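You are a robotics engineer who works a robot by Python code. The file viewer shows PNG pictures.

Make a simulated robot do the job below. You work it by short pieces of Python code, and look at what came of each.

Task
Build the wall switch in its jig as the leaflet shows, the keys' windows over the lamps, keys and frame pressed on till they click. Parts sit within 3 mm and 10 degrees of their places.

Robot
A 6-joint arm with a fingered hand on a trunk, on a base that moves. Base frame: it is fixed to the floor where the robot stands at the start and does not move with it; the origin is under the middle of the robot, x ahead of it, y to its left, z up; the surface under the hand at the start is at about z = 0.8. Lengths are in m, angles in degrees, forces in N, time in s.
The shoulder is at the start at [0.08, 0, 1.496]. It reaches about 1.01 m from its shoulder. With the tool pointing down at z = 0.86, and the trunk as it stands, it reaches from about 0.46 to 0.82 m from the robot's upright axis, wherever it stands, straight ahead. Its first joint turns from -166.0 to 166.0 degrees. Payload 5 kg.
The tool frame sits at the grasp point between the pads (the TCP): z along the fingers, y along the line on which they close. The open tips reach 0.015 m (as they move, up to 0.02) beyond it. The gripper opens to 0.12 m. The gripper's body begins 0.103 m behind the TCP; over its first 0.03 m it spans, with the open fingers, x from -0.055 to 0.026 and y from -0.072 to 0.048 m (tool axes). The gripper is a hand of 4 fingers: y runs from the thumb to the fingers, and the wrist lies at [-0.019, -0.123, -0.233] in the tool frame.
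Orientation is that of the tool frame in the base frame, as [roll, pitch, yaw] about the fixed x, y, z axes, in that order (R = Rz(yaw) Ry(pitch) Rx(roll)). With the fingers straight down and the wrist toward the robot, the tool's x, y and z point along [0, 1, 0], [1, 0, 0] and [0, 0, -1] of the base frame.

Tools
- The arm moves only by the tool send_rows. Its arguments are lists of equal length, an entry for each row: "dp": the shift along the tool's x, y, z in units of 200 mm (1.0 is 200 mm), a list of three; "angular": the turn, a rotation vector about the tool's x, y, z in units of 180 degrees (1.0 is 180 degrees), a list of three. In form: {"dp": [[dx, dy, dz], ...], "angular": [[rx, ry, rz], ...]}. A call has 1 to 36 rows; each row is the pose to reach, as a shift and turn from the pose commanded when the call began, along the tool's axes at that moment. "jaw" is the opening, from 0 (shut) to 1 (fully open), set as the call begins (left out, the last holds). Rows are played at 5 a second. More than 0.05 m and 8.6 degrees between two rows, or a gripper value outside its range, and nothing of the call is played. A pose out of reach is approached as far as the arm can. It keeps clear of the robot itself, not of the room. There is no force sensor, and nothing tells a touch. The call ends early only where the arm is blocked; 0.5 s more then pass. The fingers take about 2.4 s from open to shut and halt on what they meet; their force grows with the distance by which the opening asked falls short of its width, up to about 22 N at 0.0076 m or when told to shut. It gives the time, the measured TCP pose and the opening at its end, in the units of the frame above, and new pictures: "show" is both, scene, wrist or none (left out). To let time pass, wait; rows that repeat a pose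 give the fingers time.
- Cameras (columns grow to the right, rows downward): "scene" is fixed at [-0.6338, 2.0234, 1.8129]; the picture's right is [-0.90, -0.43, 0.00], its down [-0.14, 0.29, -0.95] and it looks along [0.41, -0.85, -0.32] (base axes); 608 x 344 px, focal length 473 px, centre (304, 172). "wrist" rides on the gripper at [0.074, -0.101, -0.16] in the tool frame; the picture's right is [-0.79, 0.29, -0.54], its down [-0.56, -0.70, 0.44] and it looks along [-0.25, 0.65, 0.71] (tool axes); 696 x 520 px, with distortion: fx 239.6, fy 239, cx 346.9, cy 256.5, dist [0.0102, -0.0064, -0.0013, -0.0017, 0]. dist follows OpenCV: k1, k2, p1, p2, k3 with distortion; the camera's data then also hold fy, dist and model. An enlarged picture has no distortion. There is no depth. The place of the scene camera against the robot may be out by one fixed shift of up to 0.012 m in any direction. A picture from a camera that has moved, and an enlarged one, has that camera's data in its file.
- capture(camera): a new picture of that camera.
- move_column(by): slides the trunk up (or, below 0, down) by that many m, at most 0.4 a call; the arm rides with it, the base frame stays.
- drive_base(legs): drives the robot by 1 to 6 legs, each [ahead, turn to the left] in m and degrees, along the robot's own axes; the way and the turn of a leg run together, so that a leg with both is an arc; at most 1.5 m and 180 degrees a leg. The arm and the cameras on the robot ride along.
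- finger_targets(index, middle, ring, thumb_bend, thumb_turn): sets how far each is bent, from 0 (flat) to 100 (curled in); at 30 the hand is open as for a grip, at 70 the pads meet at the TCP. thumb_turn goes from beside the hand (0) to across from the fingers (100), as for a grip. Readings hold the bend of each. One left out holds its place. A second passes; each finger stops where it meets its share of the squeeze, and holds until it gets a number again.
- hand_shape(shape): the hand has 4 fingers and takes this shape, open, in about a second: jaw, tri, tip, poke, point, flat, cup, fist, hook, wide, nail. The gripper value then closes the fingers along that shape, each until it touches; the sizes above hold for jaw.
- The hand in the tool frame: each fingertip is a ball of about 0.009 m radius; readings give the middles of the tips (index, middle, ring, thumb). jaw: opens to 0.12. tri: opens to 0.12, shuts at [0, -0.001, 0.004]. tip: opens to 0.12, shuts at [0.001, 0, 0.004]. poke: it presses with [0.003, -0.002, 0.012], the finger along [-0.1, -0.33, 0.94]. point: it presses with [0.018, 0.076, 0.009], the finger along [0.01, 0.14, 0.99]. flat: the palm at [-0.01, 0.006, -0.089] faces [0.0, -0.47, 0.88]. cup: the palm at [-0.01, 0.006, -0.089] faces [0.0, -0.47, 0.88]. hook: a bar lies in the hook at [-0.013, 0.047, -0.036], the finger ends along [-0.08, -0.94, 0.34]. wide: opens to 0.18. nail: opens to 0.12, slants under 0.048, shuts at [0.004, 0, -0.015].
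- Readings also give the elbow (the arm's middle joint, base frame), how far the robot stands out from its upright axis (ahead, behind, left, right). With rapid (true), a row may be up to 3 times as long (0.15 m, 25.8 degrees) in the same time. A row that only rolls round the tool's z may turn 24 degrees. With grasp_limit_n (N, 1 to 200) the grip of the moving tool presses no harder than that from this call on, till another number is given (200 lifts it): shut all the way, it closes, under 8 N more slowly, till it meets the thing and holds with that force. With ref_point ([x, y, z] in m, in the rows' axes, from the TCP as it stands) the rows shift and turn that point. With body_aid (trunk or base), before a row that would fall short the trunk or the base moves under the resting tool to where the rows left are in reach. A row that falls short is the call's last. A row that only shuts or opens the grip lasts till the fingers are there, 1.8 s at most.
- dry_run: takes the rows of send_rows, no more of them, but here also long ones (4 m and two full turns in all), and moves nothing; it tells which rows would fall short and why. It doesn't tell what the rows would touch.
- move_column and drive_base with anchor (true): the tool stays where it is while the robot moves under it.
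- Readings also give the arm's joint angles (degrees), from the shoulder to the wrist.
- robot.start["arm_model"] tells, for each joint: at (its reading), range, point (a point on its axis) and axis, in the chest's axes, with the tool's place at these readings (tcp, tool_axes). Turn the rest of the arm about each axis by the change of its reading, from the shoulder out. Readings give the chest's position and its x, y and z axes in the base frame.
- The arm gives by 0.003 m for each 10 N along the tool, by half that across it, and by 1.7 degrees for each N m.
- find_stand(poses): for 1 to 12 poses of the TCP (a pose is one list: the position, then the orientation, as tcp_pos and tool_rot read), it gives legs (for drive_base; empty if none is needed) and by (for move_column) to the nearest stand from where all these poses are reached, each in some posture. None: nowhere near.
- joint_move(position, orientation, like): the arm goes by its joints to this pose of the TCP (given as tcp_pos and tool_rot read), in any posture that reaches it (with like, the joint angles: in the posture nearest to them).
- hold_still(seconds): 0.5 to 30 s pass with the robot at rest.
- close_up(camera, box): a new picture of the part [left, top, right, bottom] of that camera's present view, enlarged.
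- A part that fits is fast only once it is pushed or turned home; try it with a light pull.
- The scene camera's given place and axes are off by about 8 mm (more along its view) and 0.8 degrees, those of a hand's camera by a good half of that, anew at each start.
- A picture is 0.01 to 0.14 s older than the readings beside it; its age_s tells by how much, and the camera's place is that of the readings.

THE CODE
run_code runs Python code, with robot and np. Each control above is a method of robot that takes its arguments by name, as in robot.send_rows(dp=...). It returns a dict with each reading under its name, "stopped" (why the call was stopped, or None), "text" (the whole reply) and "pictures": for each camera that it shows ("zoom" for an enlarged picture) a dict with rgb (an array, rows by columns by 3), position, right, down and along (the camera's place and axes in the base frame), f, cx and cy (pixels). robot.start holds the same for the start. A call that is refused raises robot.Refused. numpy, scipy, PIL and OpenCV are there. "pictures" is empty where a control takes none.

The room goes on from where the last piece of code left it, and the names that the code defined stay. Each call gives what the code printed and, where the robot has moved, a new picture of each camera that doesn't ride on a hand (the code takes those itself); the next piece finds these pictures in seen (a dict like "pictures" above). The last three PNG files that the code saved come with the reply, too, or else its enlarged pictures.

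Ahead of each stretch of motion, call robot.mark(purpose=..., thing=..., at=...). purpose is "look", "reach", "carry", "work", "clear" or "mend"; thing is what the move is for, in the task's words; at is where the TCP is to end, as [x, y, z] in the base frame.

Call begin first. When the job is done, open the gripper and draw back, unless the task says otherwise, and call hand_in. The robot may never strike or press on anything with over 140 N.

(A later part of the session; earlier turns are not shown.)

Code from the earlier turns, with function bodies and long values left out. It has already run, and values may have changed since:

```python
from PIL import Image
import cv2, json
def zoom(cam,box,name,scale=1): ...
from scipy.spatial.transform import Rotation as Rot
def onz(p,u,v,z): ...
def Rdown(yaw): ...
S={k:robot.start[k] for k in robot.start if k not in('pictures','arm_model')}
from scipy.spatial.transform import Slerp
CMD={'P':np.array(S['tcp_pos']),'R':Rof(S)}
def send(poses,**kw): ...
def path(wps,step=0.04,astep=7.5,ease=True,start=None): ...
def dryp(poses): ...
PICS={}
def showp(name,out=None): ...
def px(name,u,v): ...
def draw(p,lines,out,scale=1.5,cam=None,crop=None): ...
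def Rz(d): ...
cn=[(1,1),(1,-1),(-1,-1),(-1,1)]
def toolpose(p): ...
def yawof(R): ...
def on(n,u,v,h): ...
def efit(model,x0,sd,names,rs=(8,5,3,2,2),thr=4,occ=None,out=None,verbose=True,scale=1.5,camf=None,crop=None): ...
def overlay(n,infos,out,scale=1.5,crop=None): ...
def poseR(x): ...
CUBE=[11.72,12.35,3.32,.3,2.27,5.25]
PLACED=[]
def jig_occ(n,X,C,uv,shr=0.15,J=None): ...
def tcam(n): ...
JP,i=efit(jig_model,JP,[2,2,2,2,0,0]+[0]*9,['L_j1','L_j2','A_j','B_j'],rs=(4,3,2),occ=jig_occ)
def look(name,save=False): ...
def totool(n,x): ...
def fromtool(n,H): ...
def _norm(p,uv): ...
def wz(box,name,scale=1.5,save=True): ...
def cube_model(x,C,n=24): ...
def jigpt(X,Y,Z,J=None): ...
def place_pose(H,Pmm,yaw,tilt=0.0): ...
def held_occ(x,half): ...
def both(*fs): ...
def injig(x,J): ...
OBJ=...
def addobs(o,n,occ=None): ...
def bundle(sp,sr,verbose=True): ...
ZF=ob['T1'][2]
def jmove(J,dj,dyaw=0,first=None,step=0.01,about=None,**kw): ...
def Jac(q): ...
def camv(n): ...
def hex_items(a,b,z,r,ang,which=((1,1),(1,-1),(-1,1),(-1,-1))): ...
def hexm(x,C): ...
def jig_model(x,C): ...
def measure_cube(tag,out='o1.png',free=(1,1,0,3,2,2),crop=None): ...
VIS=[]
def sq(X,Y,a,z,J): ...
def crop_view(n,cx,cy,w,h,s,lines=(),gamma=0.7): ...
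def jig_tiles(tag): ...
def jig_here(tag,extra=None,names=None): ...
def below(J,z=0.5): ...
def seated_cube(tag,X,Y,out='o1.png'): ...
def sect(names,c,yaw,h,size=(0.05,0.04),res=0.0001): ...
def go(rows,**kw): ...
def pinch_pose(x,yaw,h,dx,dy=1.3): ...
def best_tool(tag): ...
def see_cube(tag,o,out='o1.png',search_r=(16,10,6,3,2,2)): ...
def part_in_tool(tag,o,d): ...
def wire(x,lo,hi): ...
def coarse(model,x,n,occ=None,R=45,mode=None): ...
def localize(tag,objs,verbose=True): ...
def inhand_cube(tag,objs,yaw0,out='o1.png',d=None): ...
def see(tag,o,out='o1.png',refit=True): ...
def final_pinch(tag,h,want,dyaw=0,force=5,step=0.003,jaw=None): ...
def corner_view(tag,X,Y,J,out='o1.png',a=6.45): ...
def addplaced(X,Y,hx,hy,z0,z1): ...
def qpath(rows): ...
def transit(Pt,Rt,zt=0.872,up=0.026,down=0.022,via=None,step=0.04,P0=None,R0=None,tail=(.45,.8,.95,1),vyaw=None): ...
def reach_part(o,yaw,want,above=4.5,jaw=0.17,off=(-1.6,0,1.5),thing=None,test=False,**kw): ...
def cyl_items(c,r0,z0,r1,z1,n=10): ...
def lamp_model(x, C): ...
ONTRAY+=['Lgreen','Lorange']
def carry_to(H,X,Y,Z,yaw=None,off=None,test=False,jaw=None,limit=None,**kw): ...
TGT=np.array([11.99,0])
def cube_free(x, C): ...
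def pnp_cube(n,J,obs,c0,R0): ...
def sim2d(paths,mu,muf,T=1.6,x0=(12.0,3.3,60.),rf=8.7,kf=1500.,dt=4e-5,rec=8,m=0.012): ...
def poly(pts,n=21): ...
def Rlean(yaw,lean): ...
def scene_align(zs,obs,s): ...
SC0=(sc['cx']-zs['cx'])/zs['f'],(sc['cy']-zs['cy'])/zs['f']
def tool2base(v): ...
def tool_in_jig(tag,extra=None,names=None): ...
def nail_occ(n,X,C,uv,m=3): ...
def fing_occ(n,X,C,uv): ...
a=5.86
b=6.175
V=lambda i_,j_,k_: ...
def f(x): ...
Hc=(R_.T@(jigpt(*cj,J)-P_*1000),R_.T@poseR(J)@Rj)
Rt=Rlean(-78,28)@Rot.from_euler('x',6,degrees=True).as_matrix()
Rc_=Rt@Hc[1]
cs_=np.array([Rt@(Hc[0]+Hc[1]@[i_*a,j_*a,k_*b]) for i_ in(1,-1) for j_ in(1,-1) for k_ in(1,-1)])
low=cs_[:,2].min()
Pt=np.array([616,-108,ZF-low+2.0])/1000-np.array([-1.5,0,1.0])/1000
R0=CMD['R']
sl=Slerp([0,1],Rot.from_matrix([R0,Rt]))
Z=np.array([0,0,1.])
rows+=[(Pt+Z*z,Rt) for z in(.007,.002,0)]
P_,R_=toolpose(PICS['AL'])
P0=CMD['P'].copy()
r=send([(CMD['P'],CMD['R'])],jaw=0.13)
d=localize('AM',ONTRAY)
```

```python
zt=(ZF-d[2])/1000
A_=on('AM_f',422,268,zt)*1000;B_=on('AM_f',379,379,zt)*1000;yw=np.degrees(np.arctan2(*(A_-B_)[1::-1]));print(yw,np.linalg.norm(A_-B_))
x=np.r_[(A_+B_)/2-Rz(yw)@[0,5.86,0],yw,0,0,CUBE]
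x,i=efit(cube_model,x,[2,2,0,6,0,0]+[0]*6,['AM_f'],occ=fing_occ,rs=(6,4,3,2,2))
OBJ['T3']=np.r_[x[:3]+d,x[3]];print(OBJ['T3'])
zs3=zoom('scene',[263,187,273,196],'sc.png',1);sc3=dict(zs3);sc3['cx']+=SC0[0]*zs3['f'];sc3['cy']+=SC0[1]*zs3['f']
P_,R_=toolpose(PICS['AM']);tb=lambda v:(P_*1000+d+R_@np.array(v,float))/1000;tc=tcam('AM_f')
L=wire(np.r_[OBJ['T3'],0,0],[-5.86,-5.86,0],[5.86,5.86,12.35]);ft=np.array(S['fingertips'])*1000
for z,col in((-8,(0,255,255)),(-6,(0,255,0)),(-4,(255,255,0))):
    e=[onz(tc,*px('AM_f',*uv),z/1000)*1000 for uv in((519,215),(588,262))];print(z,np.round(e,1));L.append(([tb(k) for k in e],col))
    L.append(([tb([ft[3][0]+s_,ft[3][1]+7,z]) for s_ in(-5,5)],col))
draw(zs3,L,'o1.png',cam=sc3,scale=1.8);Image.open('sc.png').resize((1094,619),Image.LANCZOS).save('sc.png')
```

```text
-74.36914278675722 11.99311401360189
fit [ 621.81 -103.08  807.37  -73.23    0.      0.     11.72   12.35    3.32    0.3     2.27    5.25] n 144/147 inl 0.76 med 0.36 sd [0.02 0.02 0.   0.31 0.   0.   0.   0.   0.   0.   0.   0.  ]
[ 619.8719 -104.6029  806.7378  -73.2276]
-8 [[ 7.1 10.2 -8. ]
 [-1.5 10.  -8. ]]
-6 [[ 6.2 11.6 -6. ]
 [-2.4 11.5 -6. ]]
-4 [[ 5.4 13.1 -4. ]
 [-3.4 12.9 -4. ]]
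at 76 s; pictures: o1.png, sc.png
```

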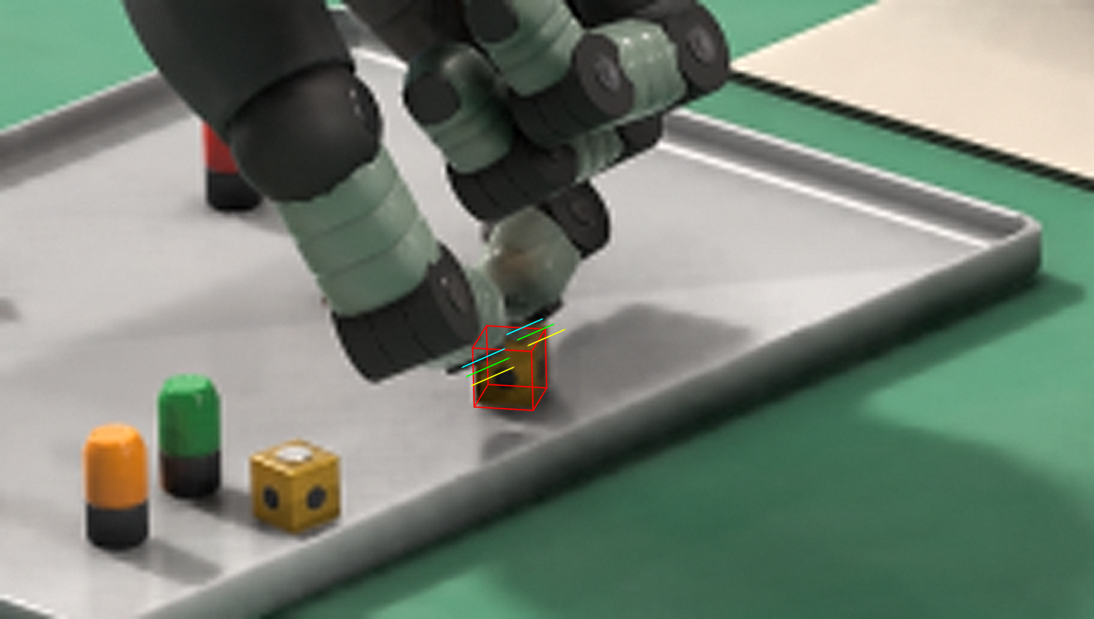

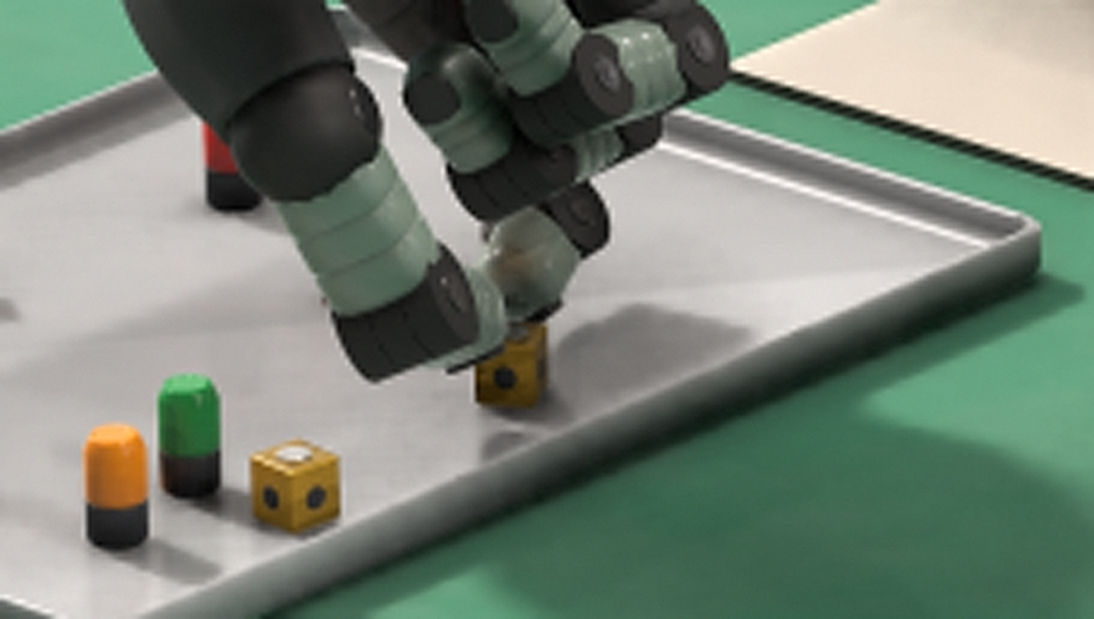

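```python
WANT=np.array([-0.3,-0.6,2.65])
Pg,Rg=pinch_pose(OBJ['T3'],-73.4,WANT[2]+4,-WANT[0],-WANT[1]);Pc=Pg-np.array([-1.4,0,1.0])/1000
robot.mark(purpose='mend',thing='terminal, taken anew by the nails',at=(Pg-Z*.004).tolist())
sl=Slerp([0,1],Rot.from_matrix([CMD['R'],Rg]));P0=CMD['P'].copy()
rows=[(P0+Z*.005,CMD['R'])]+[(P0+(Pc-P0)*f_+Z*z,sl(f_).as_matrix()) for f_,z in((.2,.008),(.45,.008),(.7,.007),(.92,.004),(1,.001),(1,0))]
r=go(rows);ONTRAY.append('T3')
h=see('AN','T3')
```

```text
actual [ 0.6217 -0.1032  0.8135] yaw -73.49 tilt [-0.37 -0.15] | off cmd mm [-0.07  1.87  1.11] [-0.15  0.37 -0.09] gap 0.0163
localize [('T1', [-0.36, 1.26]), ('T4', [-0.21, 1.62]), ('T5', [-0.13, 1.64]), ('Lgreen', [-0.12, 1.48]), ('Lorange', [-0.14, 1.52])] d [ 0.19 -1.51 -0.01] sd [0.07 0.09 0.15] res [ 0.17  0.24  0.02 -0.12 -0.05 -0.13 -0.08  0.02 -0.06 -0.02] seen-cmd [0.12 0.36 1.09]
T3 n 125 inl 0.82 moved [-0.25 -0.21  0.   -0.24]
part in tool [-2.11 -0.55  6.76] yaw diff 0.0 fing [0.0039, 0.0166, -0.0136] [0.0033, -0.0186, -0.0164]
at 77 s; pictures: scene, o1.png
```

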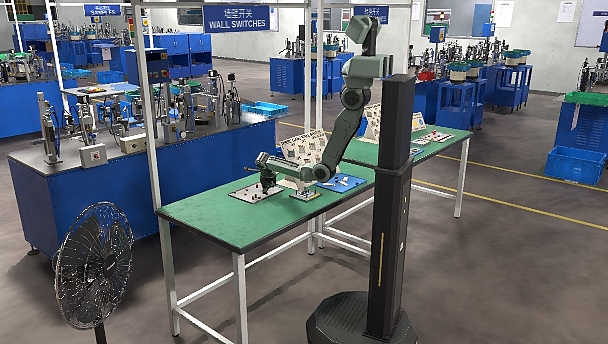

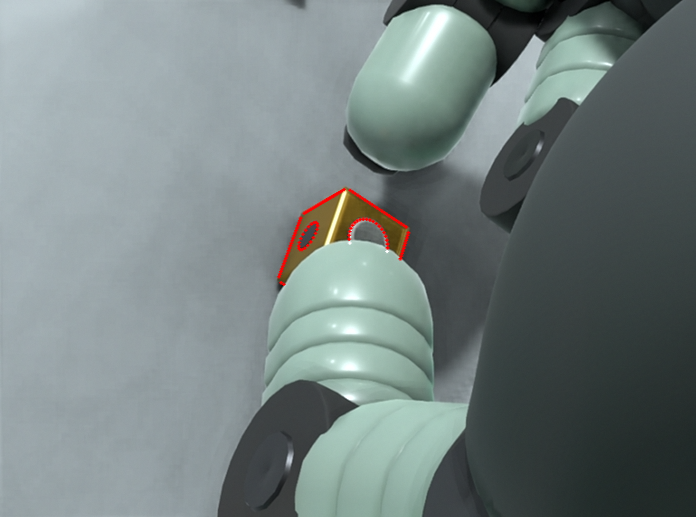

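```python
final_pinch('AN',h,WANT+[-.4,0,0],force=4)
ONTRAY.remove('T3')
H=inhand_cube('AO',ONTRAY,-73.4)
zs3=zoom('scene',[263,187,273,196],'sc.png',1.5)
```

```text
part in tool [-2.11 -0.55  6.76] want [-0.7  -0.6   2.65]
down: tcp-cmd [-1.   0.8  0.3] [0.0039, 0.0166, -0.0136] [0.0033, -0.0186, -0.0164]
pinched 0.0048 [0.0051, 0.0111, -0.014] [0.002, -0.0145, -0.0161]
actual [ 0.6184 -0.1058  0.8091] yaw -73.63 tilt [-0.42 -0.11] | off cmd mm [-1.96 -0.26  0.77] [-0.12  0.42 -0.23] gap 0.0048
localize [('T1', [-0.92, -0.29]), ('T4', [-1.6, 0.32]), ('T5', [-1.59, -0.09]), ('Lgreen', [-0.79, -0.07]), ('Lorange', [-0.77, -0.18])] d [0.96 0.39 0.89] sd [0.07 0.09 0.15] res [ 0.16  0.16  0.17 -0.07 -0.08  0.02 -0.12 -0.03 -0.13 -0.08] seen-cmd [-1.    0.13  1.66]
fit [ 617.42 -102.76  805.85  -70.51    0.08    0.55   11.72   12.35    3.32    0.3     2.27    5.25] n 96/96 inl 0.91 med 0.19 sd [0.03 0.08 0.   0.33 0.32 0.61 0.   0.   0.   0.   0.   0.  ]
H [-0.09 -3.21  3.2 ] yaw in hand 3.1
at 79 s; pictures: scene, o1.png, sc.png
```

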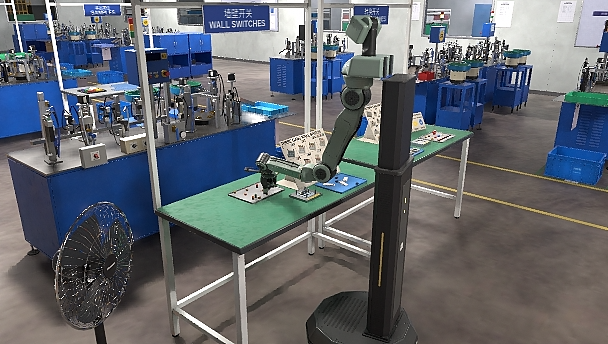

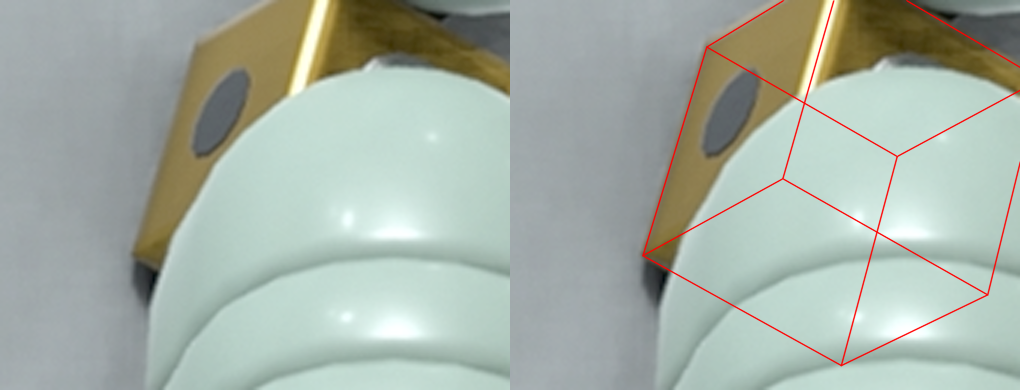

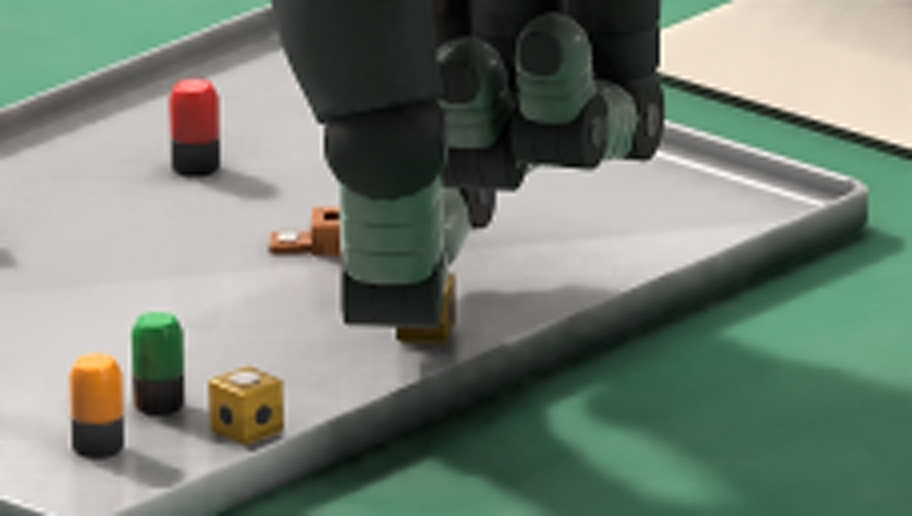

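```python
def hand_check(tag,free=(1,1,.6,4,5,5)):
    look(tag);wz([290,262,406,349],tag+'_f',save=False)
    x,i=efit(cube_model,np.r_[fromtool(tag+'_f',H),CUBE],list(free)+[0]*6,[tag+'_f'],occ=fing_occ,rs=(8,5,3,2,2));print('in hand',totool(tag+'_f',x)[0].round(2),S['fingertips'][0],S['fingertips'][3],S['finger_gap']);return x
P0=CMD['P'].copy()
r=send([(P0+[0,0,z],CMD['R']) for z in(.002,.005,.009)])
x=hand_check('AP')
Image.fromarray(np.hstack([crop_view('AO_f',345,235,170,150,3),crop_view('AP_f',345,235,170,150,3,wire(x,[-5.86,-5.86,0],[5.86,5.86,12.35]))])).save('o1.png')
```

```text
actual [ 0.6198 -0.1051  0.8172] yaw -73.48 tilt [-0.36 -0.26] | off cmd mm [-0.57  0.42 -0.08] [-0.26  0.36 -0.08] gap 0.0047
fit [ 618.59 -102.43  813.67  -67.85   -2.25   -2.29   11.72   12.35    3.32    0.3     2.27    5.25] n 101/101 inl 0.94 med 0.17 sd [0.1  0.33 0.46 0.32 0.33 0.51 0.   0.   0.   0.   0.   0.  ]
in hand [-0.39 -2.93  3.53] [0.0051, 0.0111, -0.014] [0.002, -0.0145, -0.0161] 0.0047
at 80 s; pictures: scene, o1.png
```

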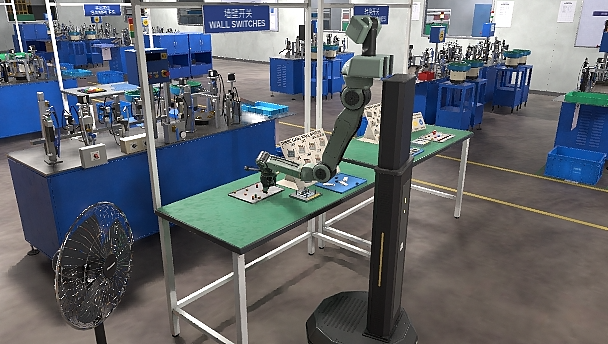

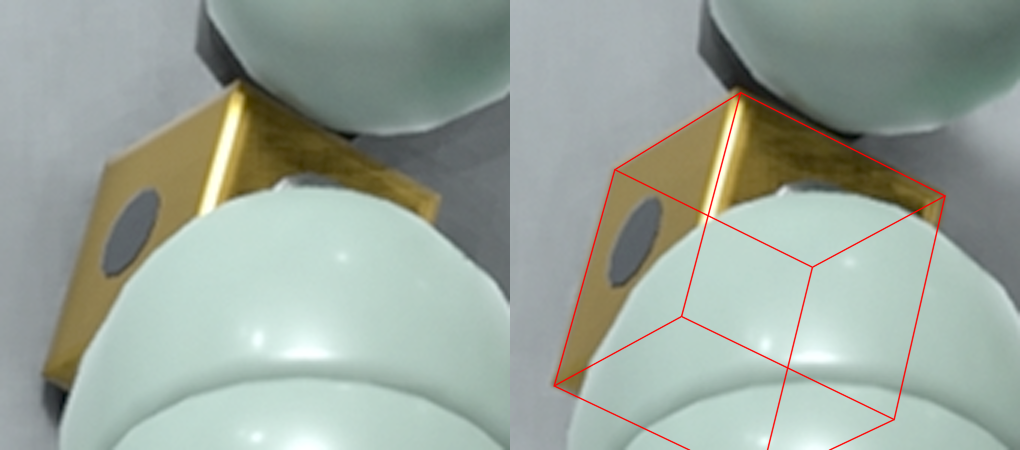

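```python
H=totool('AP_f',x)
robot.mark(purpose='carry',thing='terminal to the back pocket of L2',at=place_pose(H,jigpt(*TGT,-2.5),JP[3]-90)[0].tolist())
PLACED.pop()
OFF_J=np.array([-1.7,-0.1,1.4])
r=carry_to(H,TGT[0]+.3,TGT[1],3,zt=(.84,.856),up=0.012,step=0.035);print(r['fingertips'][0],r['fingertips'][3],r['finger_gap'])
q,J,xc=measure_cube('AQ',free=(1,1,.2,4,4,4))
```

```text
[0.0051, 0.0111, -0.014] [0.0032, -0.0151, -0.0158] 0.0047
actual [ 0.4277 -0.1904  0.824 ] yaw -110.24 tilt [-0.04 -0.31] | off cmd mm [-0.89  1.76  1.28] [-0.31  0.04  0.25] gap 0.0047
cube inl 0.86 n 97, jig inl 0.84 n 283 in hand [-0.06 -3.49  3.54] 
PART IN JIG [ 13.02   0.18   3.45 -91.79   0.16   0.89] tool seen - cmd [-1.44 -0.5   1.88]
at 83 s; pictures: scene, o1.png
```

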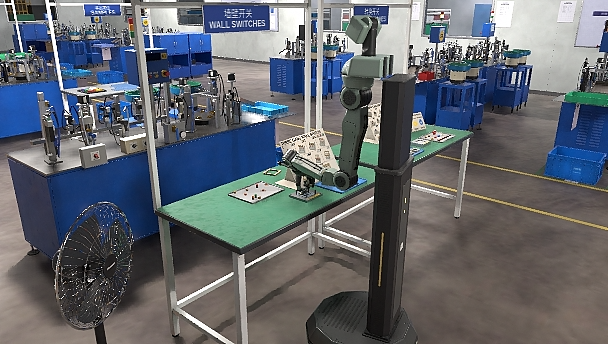

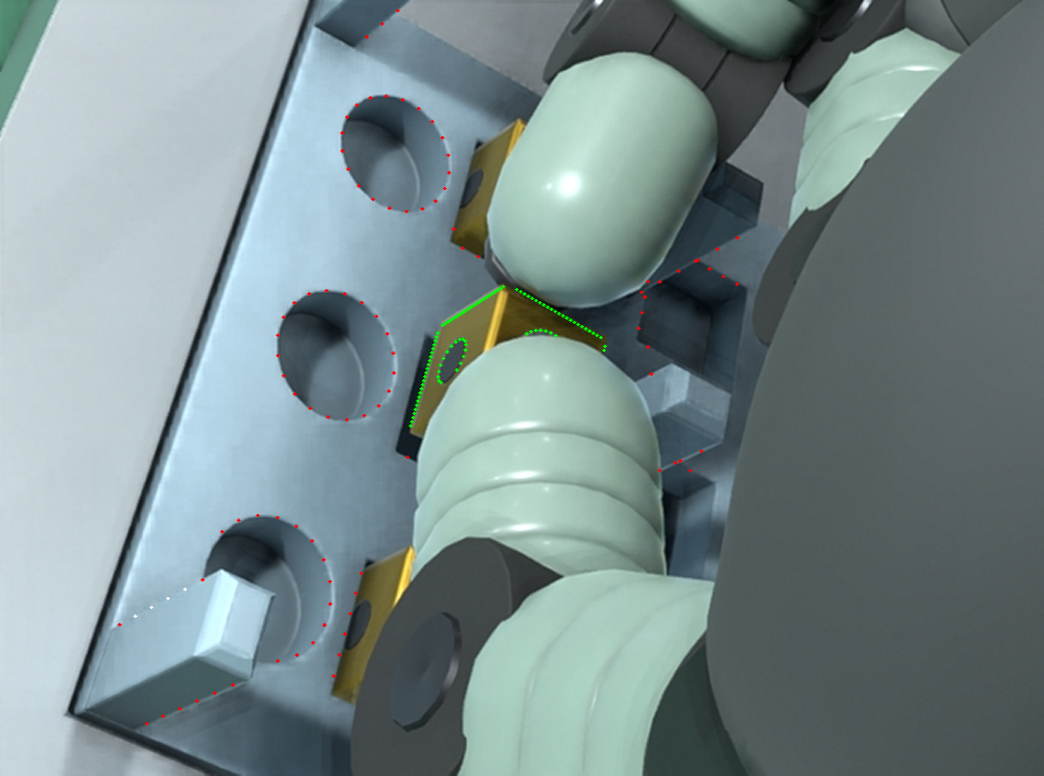

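```python
H=totool('AQ_f',xc)
r=jmove(J,[-0.8,-0.25,-2.4],dyaw=1.3,about=H[0],step=0.0012)
def corner_view(tag,X,Y,J,out='o1.png',a=6.45,c=(305,255)):
    A=crop_view(tag+'_f',*c,170,130,3);B=crop_view(tag+'_f',*c,170,130,3,[(sq(X,Y,a,0,J),(255,0,0))])
    Image.fromarray(np.hstack([A,B])).save(out)
q,J,xc=measure_cube('AR',out=None,free=(1,1,.2,4,4,4));corner_view('AR',*TGT,J,c=(330,245))
```

```text
actual [ 0.4268 -0.1916  0.8223] yaw -109.40 tilt [ 0.03 -0.32] | off cmd mm [-1.11  0.58  1.98] [-0.32 -0.03 -0.21] gap 0.0042
cube inl 0.90 n 88, jig inl 0.82 n 271 in hand [ 0.29 -3.52  3.56] 
PART IN JIG [ 12.77  -0.54   1.46 -97.5   -0.78   4.22] tool seen - cmd [-1.39 -1.    2.31]
at 84 s; pictures: scene, o1.png
```

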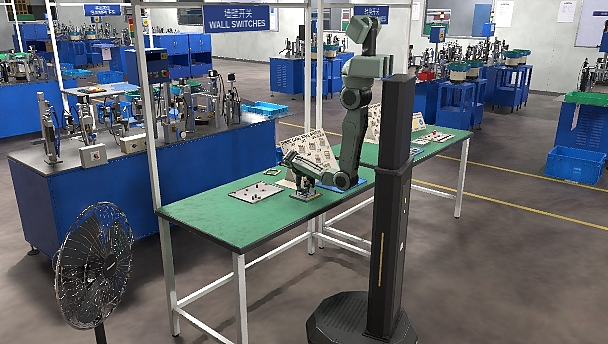

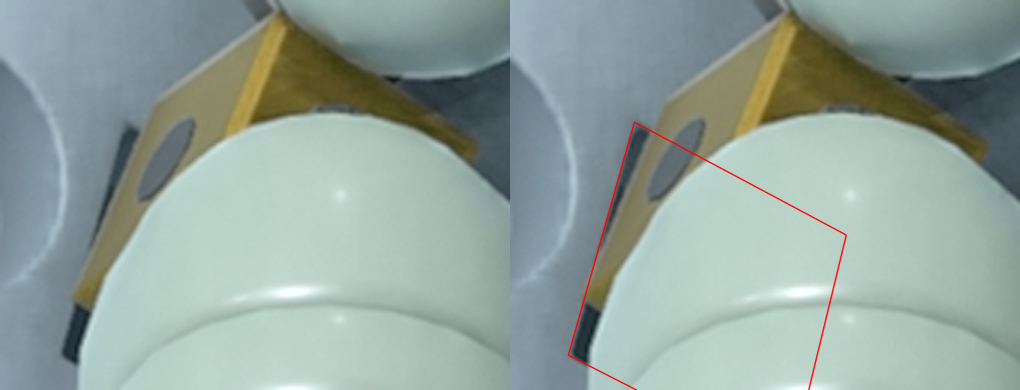

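```python
print(S['fingertips'],S['chest axes'],S['chest position'])
zs2=zoom('scene',[296,181,314,194],'sc.png',1);sc2=dict(zs2);sc2['cx']+=SC0[0]*zs2['f'];sc2['cy']+=SC0[1]*zs2['f']
xw=np.r_[jigpt(*q[:3]),JP[3]+q[3],q[4:6]]
draw(zs2,wire(xw,[-5.86,-5.86,0],[5.86,5.86,12.35]),'o1.png',cam=sc2,scale=3,crop=(450,350,1300,950))
a_=np.array(Image.open('o1.png'));b_=cv2.resize(zs2['rgb'],None,fx=3,fy=3,interpolation=cv2.INTER_CUBIC)[350:950,450:1300]
Image.fromarray(np.hstack([a_,b_])).save('o1.png');showp('AR_f')
P_,R_=toolpose(PICS['AR']);print([(poseR(J).T@(P_*1000+R_@np.array(f_)*1000-J[:3])).round(1) for f_ in S['fingertips']])
```

```text
[[0.0051, 0.0111, -0.014], [-0.0103, -0.0038, -0.0646], [-0.0338, -0.0069, -0.0737], [0.0044, -0.0151, -0.0159]] [[1.0, 0.0, 0.0001], [0.0, 1.0, 0.0], [-0.0001, 0.0, 1.0]] [-0.0003, 0.0001, 1.4211]
[array([ 16.4, -15.4,  19.1]), array([ 2. ,  1. , 69.6]), array([-21.2,   6. ,  78.6]), array([17.7, 10.8, 20.9])]
at 84 s; pictures: sc.png, o1.png, AR_f.png
```

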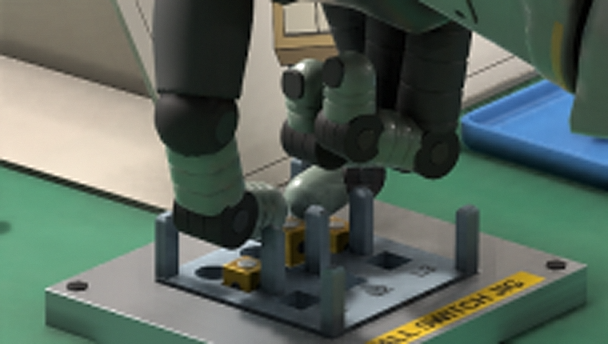

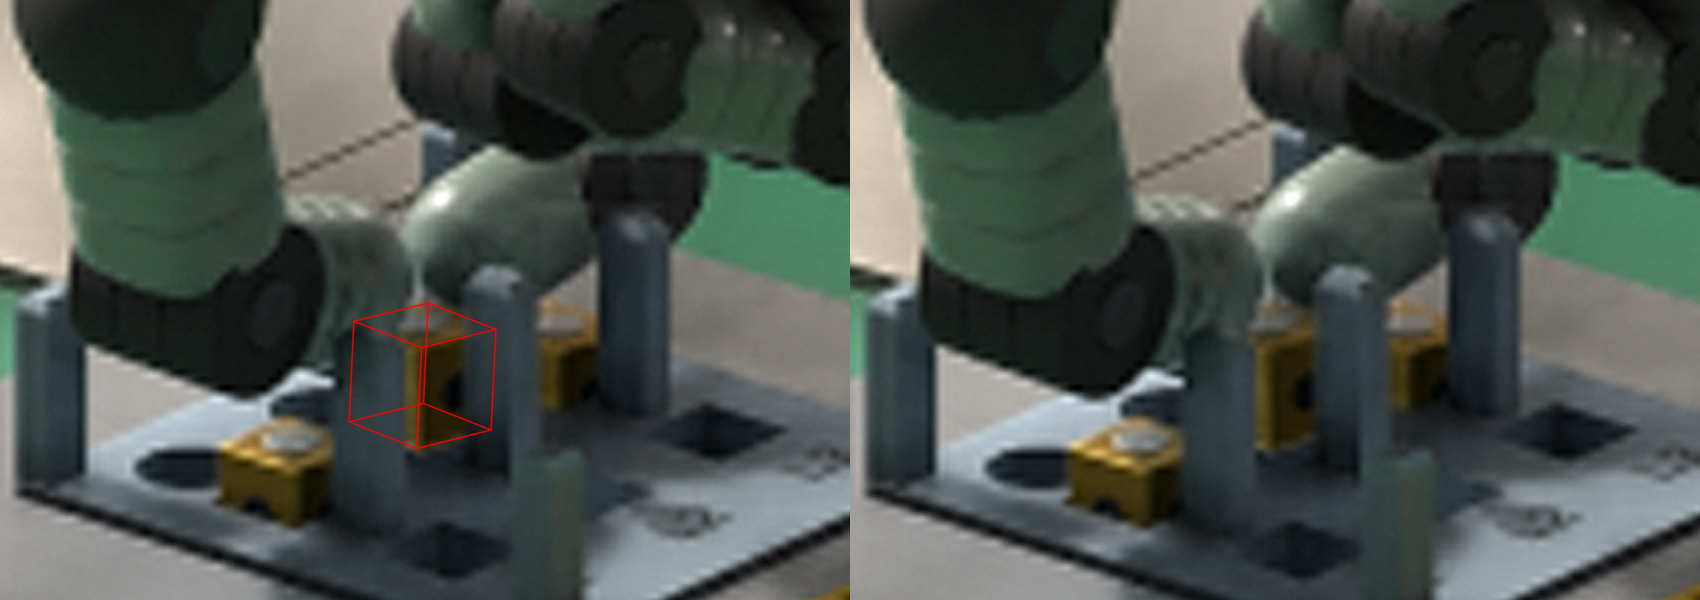

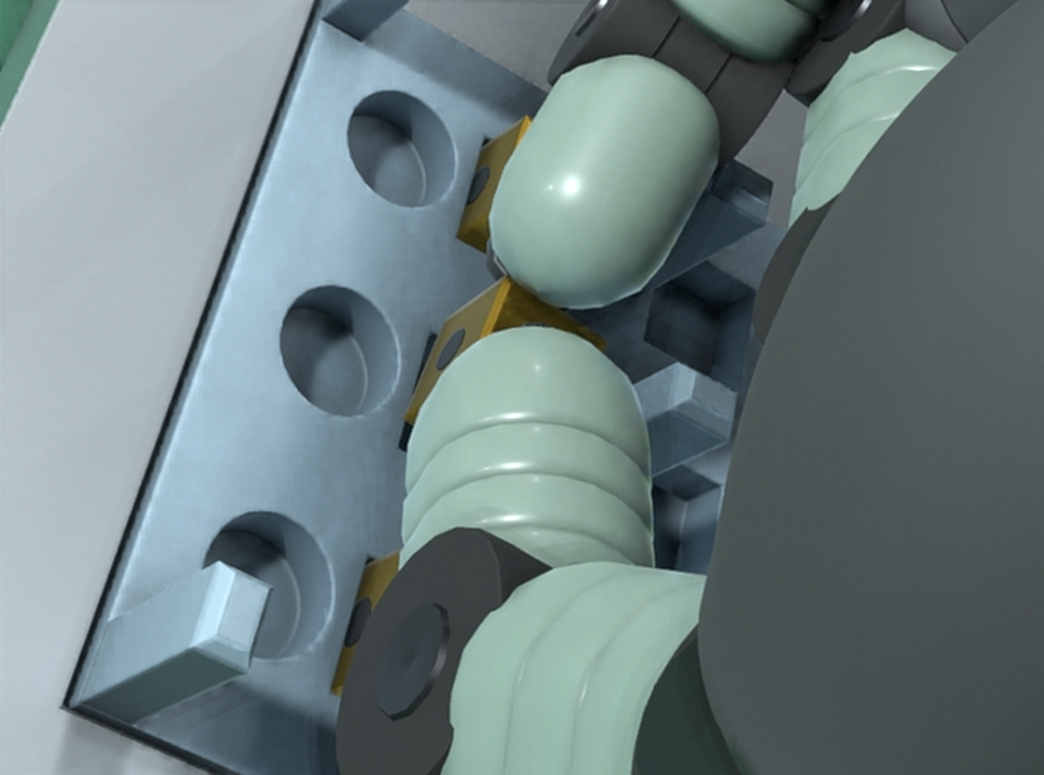

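```python
def jrot(J,dj,rv,about,n=3,**kw):
    """shift by dj (mm) and turn by rv (deg, jig axes) about a point fixed in the tool"""
    Rd=Rot.from_rotvec(poseR(J)@np.radians(rv));d=poseR(J)@np.array(dj,float)/1000;rows=[]
    for f_ in np.linspace(0,1,n+1)[1:]:
        R=Rot.from_rotvec(Rd.as_rotvec()*f_).as_matrix()@CMD['R'];rows.append((CMD['P']+d*f_+(CMD['R']@about-R@about)/1000,R))
    return send(rows,**kw)
r=jrot(J,[0.1,0,1.6],[0,4,-2],H[0])
q,J,xc=measure_cube('AS',out=None,free=(1,1,.2,5,5,5));corner_view('AS',*TGT,J,c=(330,245));print(S['fingertips'][0],S['fingertips'][3],S['joint angles'])
```

```text
actual [ 0.4263 -0.1929  0.8239] yaw -111.10 tilt [-3.99  0.72] | off cmd mm [-1.82 -0.64  1.99] [-0.36  0.14  0.07] gap 0.0042
cube inl 0.91 n 89, jig inl 0.87 n 277 in hand [ 0.14 -3.42  3.54] 
PART IN JIG [  11.87   -0.72    1.96 -100.99   -6.54    2.55] tool seen - cmd [-2.21 -0.87  1.2 ]
[0.0051, 0.0111, -0.014] [0.0044, -0.0151, -0.0159] [10.6, 2.5, 0.0, 100.5, -39.0, -109.9, 87.7]
at 85 s; pictures: scene, o1.png
```

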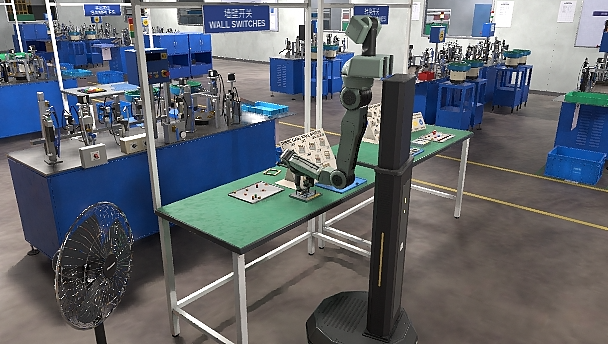

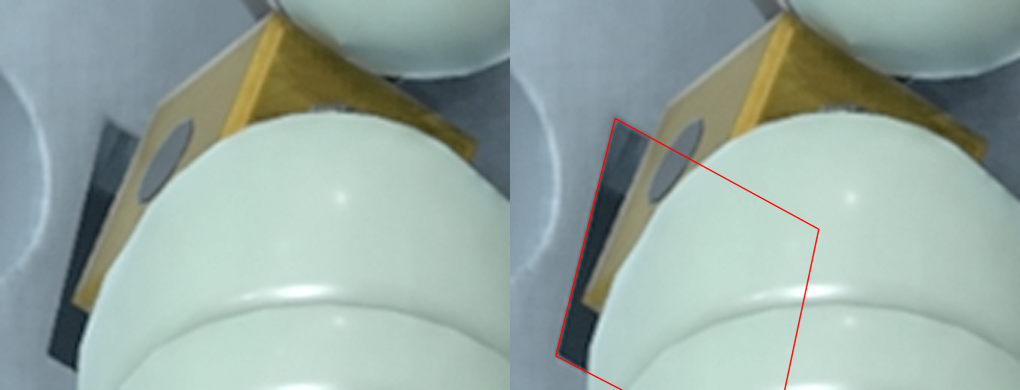

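```python
H=totool('AS_f',xc)
r=jrot(J,[-0.2,0.45,-1.6],[0,0,4.0],H[0])
q,J,xc=measure_cube('AT',out=None,free=(1,1,.2,5,5,5));corner_view('AT',*TGT,J,c=(330,245));print(S['fingertips'][0],S['fingertips'][3],S['joint angles'])
def corners(q): return np.array([q[:3]+poseR(q)@[i_*5.86,j_*5.86,0] for i_,j_ in cn]).round(2)
print(corners(q))
```

```text
actual [ 0.4269 -0.1921  0.8229] yaw -107.36 tilt [-4.13  0.4 ] | off cmd mm [-1.38 -0.29  2.58] [-0.43  0.22 -0.19] gap 0.0037
cube inl 0.77 n 57, jig inl 0.79 n 326 in hand [-0.03 -3.53  3.59] 
PART IN JIG [ 11.32   0.07   0.41 -94.81  -6.6   -0.95] tool seen - cmd [-2.33 -0.6   1.31]
[0.0051, 0.0111, -0.014] [0.0028, -0.0151, -0.0153] [10.4, 1.3, 0.0, 101.6, -39.1, -107.6, 85.0]
[[16.64 -6.27 -0.16]
 [ 5.04 -5.28  1.18]
 [ 6.01  6.4   0.99]
 [17.61  5.41 -0.35]]
at 86 s; pictures: scene, o1.png
```

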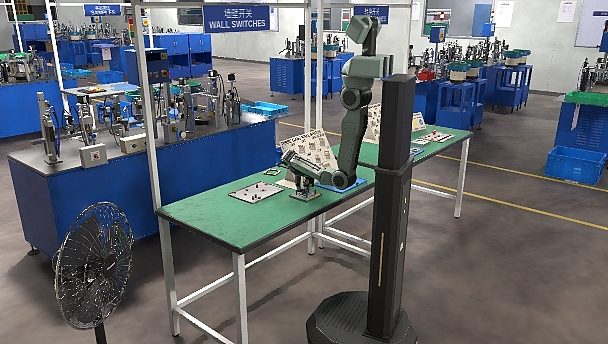

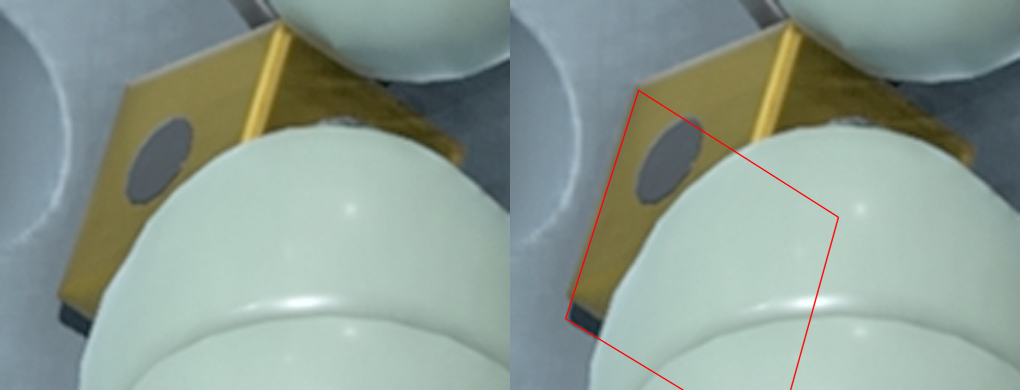

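```python
P_,R_=toolpose(PICS['AT']);best=[]
for tx in(0,8,14):
    for yw in(-4,3):
        x0=np.r_[jigpt(12.6,-.5,0.5,J),J[3]-90+yw,tx,0,CUBE]
        x0=coarse(cube_model,x0,'AT_f',fing_occ,R=15)
        x,i=efit(cube_model,x0,[1.5,1.5,.8,5,8,5]+[0]*6,['AT_f'],occ=fing_occ,rs=(8,5,3,2,2),verbose=False);best.append((i['n']*i['inl'],x));print(injig(x,J).round(2),i['n'],round(i['inl'],2))
xc=max(best,key=lambda k:k[0])[1];q=injig(xc,J);print(corners(q),totool('AT_f',xc)[0])
zs2=zoom('scene',[296,181,314,194],'sc.png',1);sc2=dict(zs2);sc2['cx']+=SC0[0]*zs2['f'];sc2['cy']+=SC0[1]*zs2['f']
xw=np.r_[jigpt(*q[:3]),JP[3]+q[3],q[4:6]]
draw(zs2,wire(xw,[-5.86,-5.86,0],[5.86,5.86,12.35])+wire(np.r_[jigpt(11.99,23.92,-5.6),JP[3],0,0],[-5.86,-5.86,5.6],[5.86,5.86,12.35]),'o1.png',cam=sc2,scale=3,crop=(620,520,1120,920))
a_=np.array(Image.open('o1.png'));b_=cv2.resize(zs2['rgb'],None,fx=3,fy=3,interpolation=cv2.INTER_CUBIC)[520:920,620:1120]
c_=np.hstack([crop_view('AT_f',330,245,170,130,3)[:,:500],crop_view('AT_f',330,245,170,130,3,wire(xc,[-5.86,-5.86,0],[5.86,5.86,12.35]))[:,:500]])
Image.fromarray(np.vstack([np.hstack([a_,b_]),c_])).save('o1.png');import os;os.remove('sc.png')
```

```text
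[ 13.15   0.03   0.43 -90.6    3.5    0.11] 99 0.86
[ 13.13  -0.     0.39 -90.53   3.5    0.03] 99 0.86
[ 13.19   0.08   0.51 -90.61   3.53   0.13] 99 0.86
[ 13.18   0.05   0.48 -90.52   3.55   0.01] 98 0.86
[ 13.2    0.09   0.53 -90.61   3.54   0.14] 99 0.86
[ 13.18   0.05   0.48 -90.52   3.57   0.01] 98 0.86
[[18.94 -5.89  0.78]
 [ 7.24 -5.77  0.06]
 [ 7.36  5.95  0.09]
 [19.06  5.83  0.8 ]] [ 1.789  -3.5723  3.4418]
at 86 s; pictures: o1.png
```

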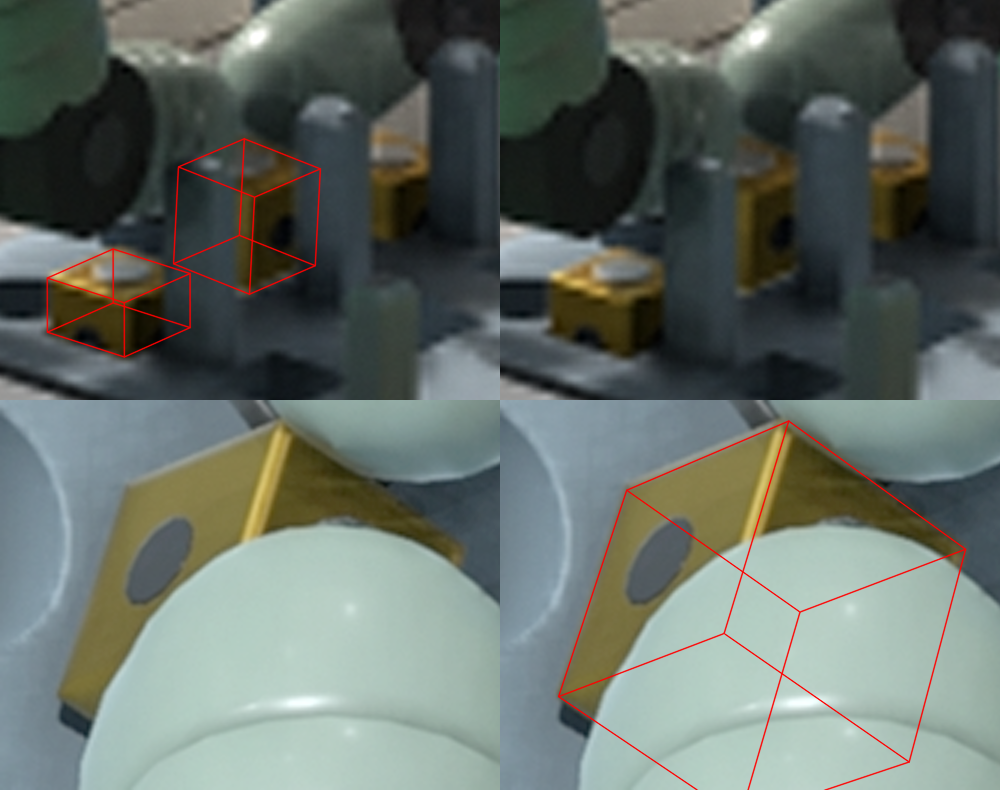

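```python
H=totool('AT_f',xc)
P0=CMD['P'].copy();Rj_=poseR(J)
r=send([(P0+Rj_@np.array(v)/1000,CMD['R']) for v in((-.6,0,.4),(-1.15,0,.3),(-1.2,0,-.5),(-1.2,0,-1.3))])
def measure_cube(tag,out='o1.png',free=(1,1,0,3,2,2),crop=None,multi=False):
    look(tag);wz([290,262,406,349],tag+'_f',save=False);jig_tiles(tag)
    x0=np.r_[fromtool(tag+'_f',H),CUBE];oc=fing_occ
    J,ij=efit(jig_model,JP,[2,2,1.5,.5,.15,.15]+[0]*9,[tag+'_j',tag+'_j2',tag+'_f'],rs=(14,9,5,3,2,2),occ=both(jig_occ,fing_occ,held_occ(x0,(7,7,6.5))),verbose=False)
    oc=both(fing_occ,below(J,0.1));best=[]
    for dv_ in([(0,0),(-7,0),(7,0),(0,-7),(0,7)] if multi else [(0,0)]):
        y=x0.copy();y[3]+=dv_[0];y[4]+=dv_[1]
        if multi: y=coarse(cube_model,y,tag+'_f',oc,R=12)
        best.append(efit(cube_model,y,list(free)+[0]*6,[tag+'_f'],occ=oc,rs=(7,4,3,2,2),verbose=False))
    xc,ic=max(best,key=lambda k:k[1]['n']*k[1]['inl'])
    if out: overlay(tag+'_f',[ij,ic],out,crop=crop)
    q=injig(xc,J);Pt,Rt=toolpose(PICS[tag]);tj=poseR(J).T@(Pt*1000-J[:3]);tb=poseR(JP)@tj+JP[:3]
    VIS.append((tag,tb,CMD['P']*1000,S['joint angles'],S['tcp_pos']))
    print('cube inl %.2f n %d, jig inl %.2f n %d'%(ic['inl'],ic['n'],ij['inl'],ij['n']),'in hand',totool(tag+'_f',xc)[0].round(2),S['fingertips'][0],S['fingertips'][3],'\nPART IN JIG',q.round(2),'tool seen - cmd',(tb-CMD['P']*1000).round(2));return q,J,xc
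q,J,xc=measure_cube('AU',out=None,free=(1,1,.4,5,6,5),multi=True);corner_view('AU',*TGT,J,c=(330,245));print(corners(q))
```

```text
actual [ 0.4264 -0.1908  0.8207] yaw -107.25 tilt [-4.09  0.4 ] | off cmd mm [-0.68  0.74  1.69] [-0.42  0.18 -0.09] gap 0.0038
cube inl 0.89 n 73, jig inl 0.85 n 304 in hand [ 1.21 -3.3   3.58] [0.0051, 0.0111, -0.014] [0.0028, -0.0151, -0.0153] 
PART IN JIG [ 11.88   0.1   -0.41 -89.93   0.32  -1.72] tool seen - cmd [-1.74 -0.44  1.85]
[[17.75 -5.75 -0.2 ]
 [ 6.03 -5.77 -0.27]
 [ 6.01  5.95 -0.62]
 [17.73  5.96 -0.56]]
at 87 s; pictures: scene, o1.png
```

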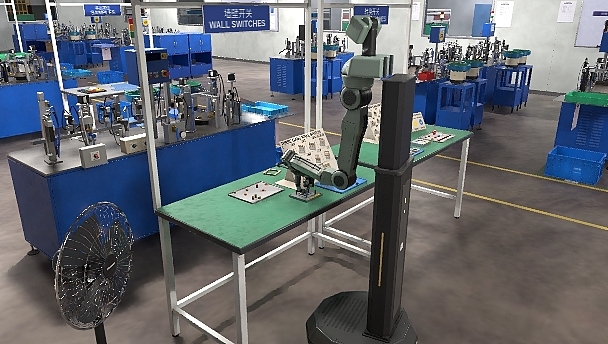

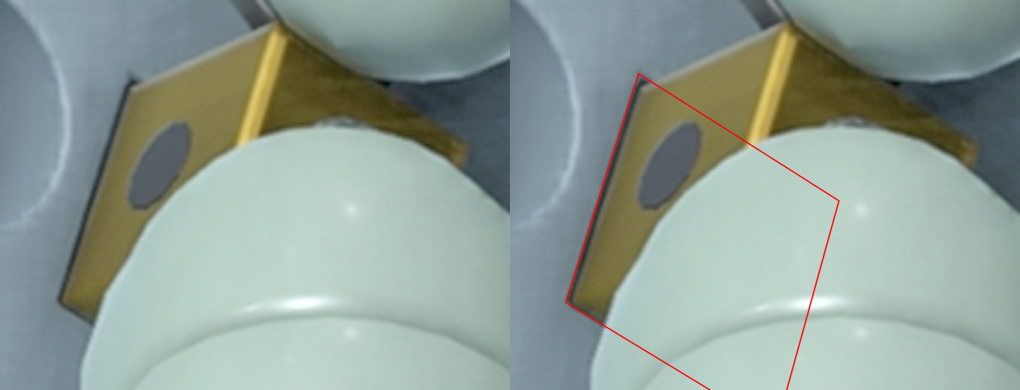

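```python
P0=CMD['P'].copy()
r=send([(P0-Z*z,CMD['R']) for z in(.001,.002)]);print(((r['tcp_pos']-CMD['P'])*1000).round(1))
robot.mark(purpose='clear',thing='terminal in the back pocket of L2',at=(CMD['P']+[0,0,.04]).tolist())
r=send([(CMD['P'],CMD['R'])],jaw=0.12);look('AV');print(S['t'],S['fingertips'][0],S['fingertips'][3])
wz([290,262,406,349],'AV_f',save=False)
addplaced(*TGT,5.9,5.9,0,7)
seated_cube('AV',*TGT)
```

```text
[0.  0.5 0.4]
actual [ 0.4265 -0.1896  0.8178] yaw -107.20 tilt [-4.05  0.43] | off cmd mm [-0.59  1.93  0.85] [-0.38  0.13 -0.03] gap 0.015
89.1 [0.0051, 0.0168, -0.0154] [0.0032, -0.0179, -0.0156]
seated: [ 11.02   0.3   -5.89 -89.75  -0.88   3.1 ] n 74 inl 0.80 jig inl 0.83
tool seen - cmd [-2.6   0.76 -0.05] tool in jig [ 9.64 -2.16 -0.61]
at 89 s; pictures: scene, o1.png
```

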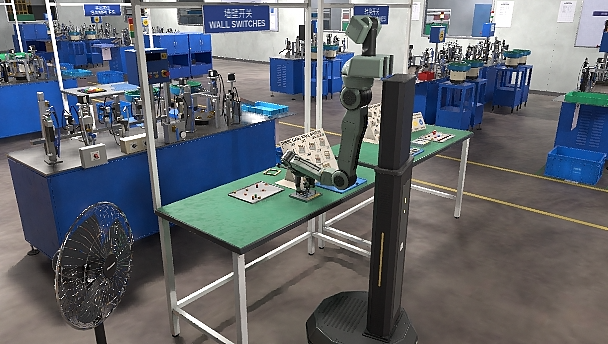

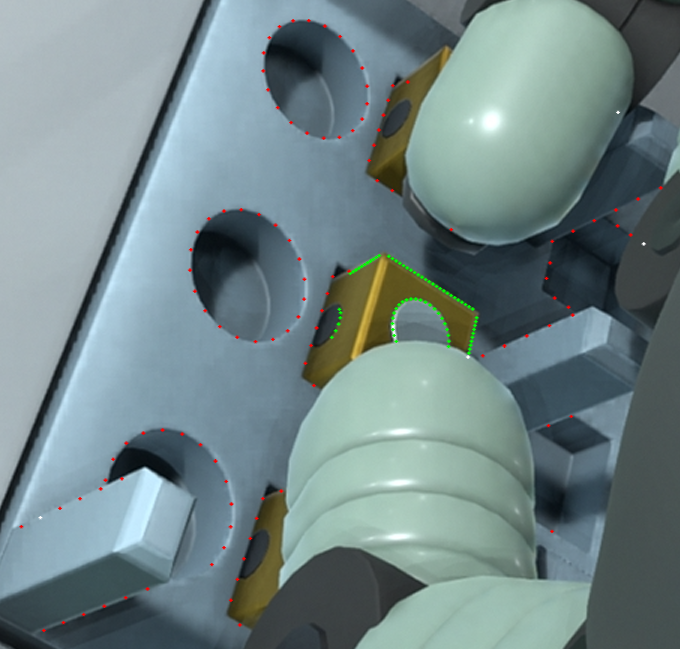

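```python
WANT=np.array([6.0,-1.6,2.65])
def reach_part(o,yaw,want,above=4.5,jaw=0.17,off=(-1.2,0,1.0),thing=None,test=False,R=None,**kw):
    Rg=Rdown(yaw) if R is None else R;Pg=(np.array(OBJ[o][:3])+[0,0,above]-Rg@np.array(want))/1000;kw.setdefault('up',0.028)
    rows=transit(Pg-np.array(off)/1000,Rg,**kw)
    if test: print(np.c_[[a for a,b in rows],[yawof(b) for a,b in rows],qpath(rows)].round(3));return
    robot.mark(purpose='reach',thing=thing,at=(Pg-[0,0,above/1000]).tolist())
    return go(rows,jaw=jaw)
kw=dict(via=(0.52,-0.12,0.848),vyaw=-100,zt=(0.848,0.838),down=0.018,up=0.026)
r=reach_part('T1',-111.0,WANT,thing='fourth terminal',jaw=0.12,off=(-1.2,-.3,0.2),**kw)
h=see('AW','T1')
```

```text
actual [ 0.6196 -0.0314  0.8145] yaw -110.98 tilt [-0.24 -0.21] | off cmd mm [-1.27  0.16  0.81] [-0.21  0.24  0.02] gap 0.0142
localize [('T4', [-0.05, 0.48]), ('T5', [0.09, 0.52]), ('Lgreen', [-0.26, 0.76]), ('Lorange', [-0.26, 0.91])] d [ 0.07 -0.91 -0.46] sd [0.08 0.12 0.18] res [ 0.03  0.04  0.01  0.16 -0.02 -0.06 -0.02 -0.14] seen-cmd [-1.2  -0.75  0.35]
T1 n 158 inl 0.77 moved [-0.13 -0.02  0.   -0.56]
part in tool [ 5.74 -1.99  7.27] yaw diff 91.2 fing [0.0043, 0.0169, -0.0139] [0.0035, -0.0172, -0.0166]
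at 92 s; pictures: scene, o1.png
```

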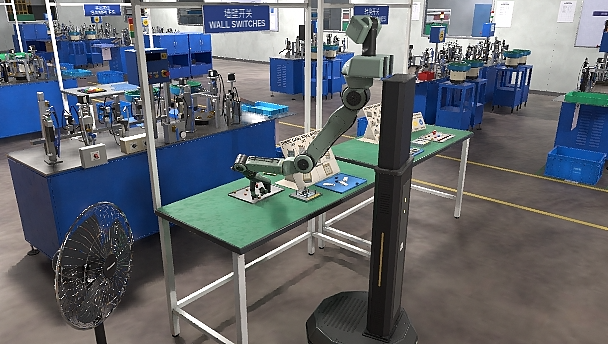

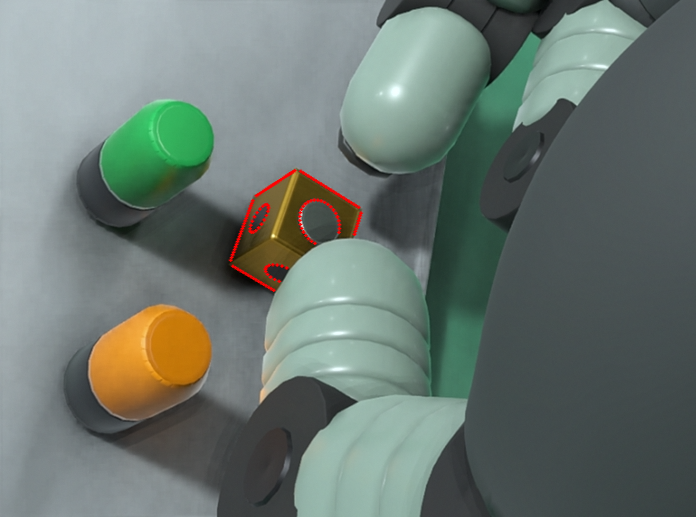

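```python
WANT=np.array([5.8,-2.2,2.4])
def inhand_cube(tag,objs,yaw0,out='o1.png',d=None,c=(330,240)):
    look(tag);d=localize(tag,objs) if d is None else d;wz([290,262,406,349],tag+'_f',save=False);P,R=toolpose(PICS[tag])
    x0=np.r_[P*1000+R@WANT,yaw0,0,0,CUBE];x0[2]=ZF-d[2];x0=coarse(cube_model,x0,tag+'_f',fing_occ,R=22)
    x,i=efit(cube_model,x0,[1,1,0,4,3,3]+[0]*6,[tag+'_f'],occ=fing_occ,rs=(6,4,3,2,2))
    a=crop_view(tag+'_f',*c,170,150,3);b=crop_view(tag+'_f',*c,170,150,3,wire(x,[-5.86,-5.86,0],[5.86,5.86,12.35]))
    Image.fromarray(np.hstack([a,b])).save(out)
    H=totool(tag+'_f',x);print('H',H[0].round(2),'yaw in hand %.1f'%(x[3]-yawof(R)));return H
final_pinch('AW',h,WANT,force=4)
ONTRAY.remove('T1')
H=inhand_cube('AX',ONTRAY,-109.5)
```

```text
part in tool [ 5.74 -1.99  7.27] want [ 5.8 -2.2  2.4]
down: tcp-cmd [-0.5  0.4 -0.8] [0.0043, 0.0169, -0.0139] [0.0035, -0.0172, -0.0166]
pinched 0.0052 [0.0059, 0.0105, -0.0142] [0.003, -0.0141, -0.0159]
actual [ 0.6193 -0.0314  0.8089] yaw -111.01 tilt [-0.26 -0.08] | off cmd mm [-1.45  0.36  0.07] [-0.08  0.26 -0.01] gap 0.0052
localize [('T4', [-0.25, 1.36]), ('T5', [-0.31, 1.02]), ('Lgreen', [0.1, 1.19]), ('Lorange', [0.1, 1.17])] d [ 0.14 -0.94  0.46] sd [0.08 0.12 0.17] res [ 0.05 -0.02 -0.01  0.15 -0.03 -0.03 -0.02 -0.1 ] seen-cmd [-1.32 -0.58  0.52]
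fit [ 626.41  -30.81  806.28 -107.05   -1.08   -0.49   11.72   12.35    3.32    0.3     2.27    5.25] n 121/121 inl 0.86 med 0.52 sd [0.04 0.05 0.   0.3  0.3  0.39 0.   0.   0.   0.   0.   0.  ]
H [ 6.45 -3.14  2.57] yaw in hand 4.0
at 94 s; pictures: scene, o1.png
```

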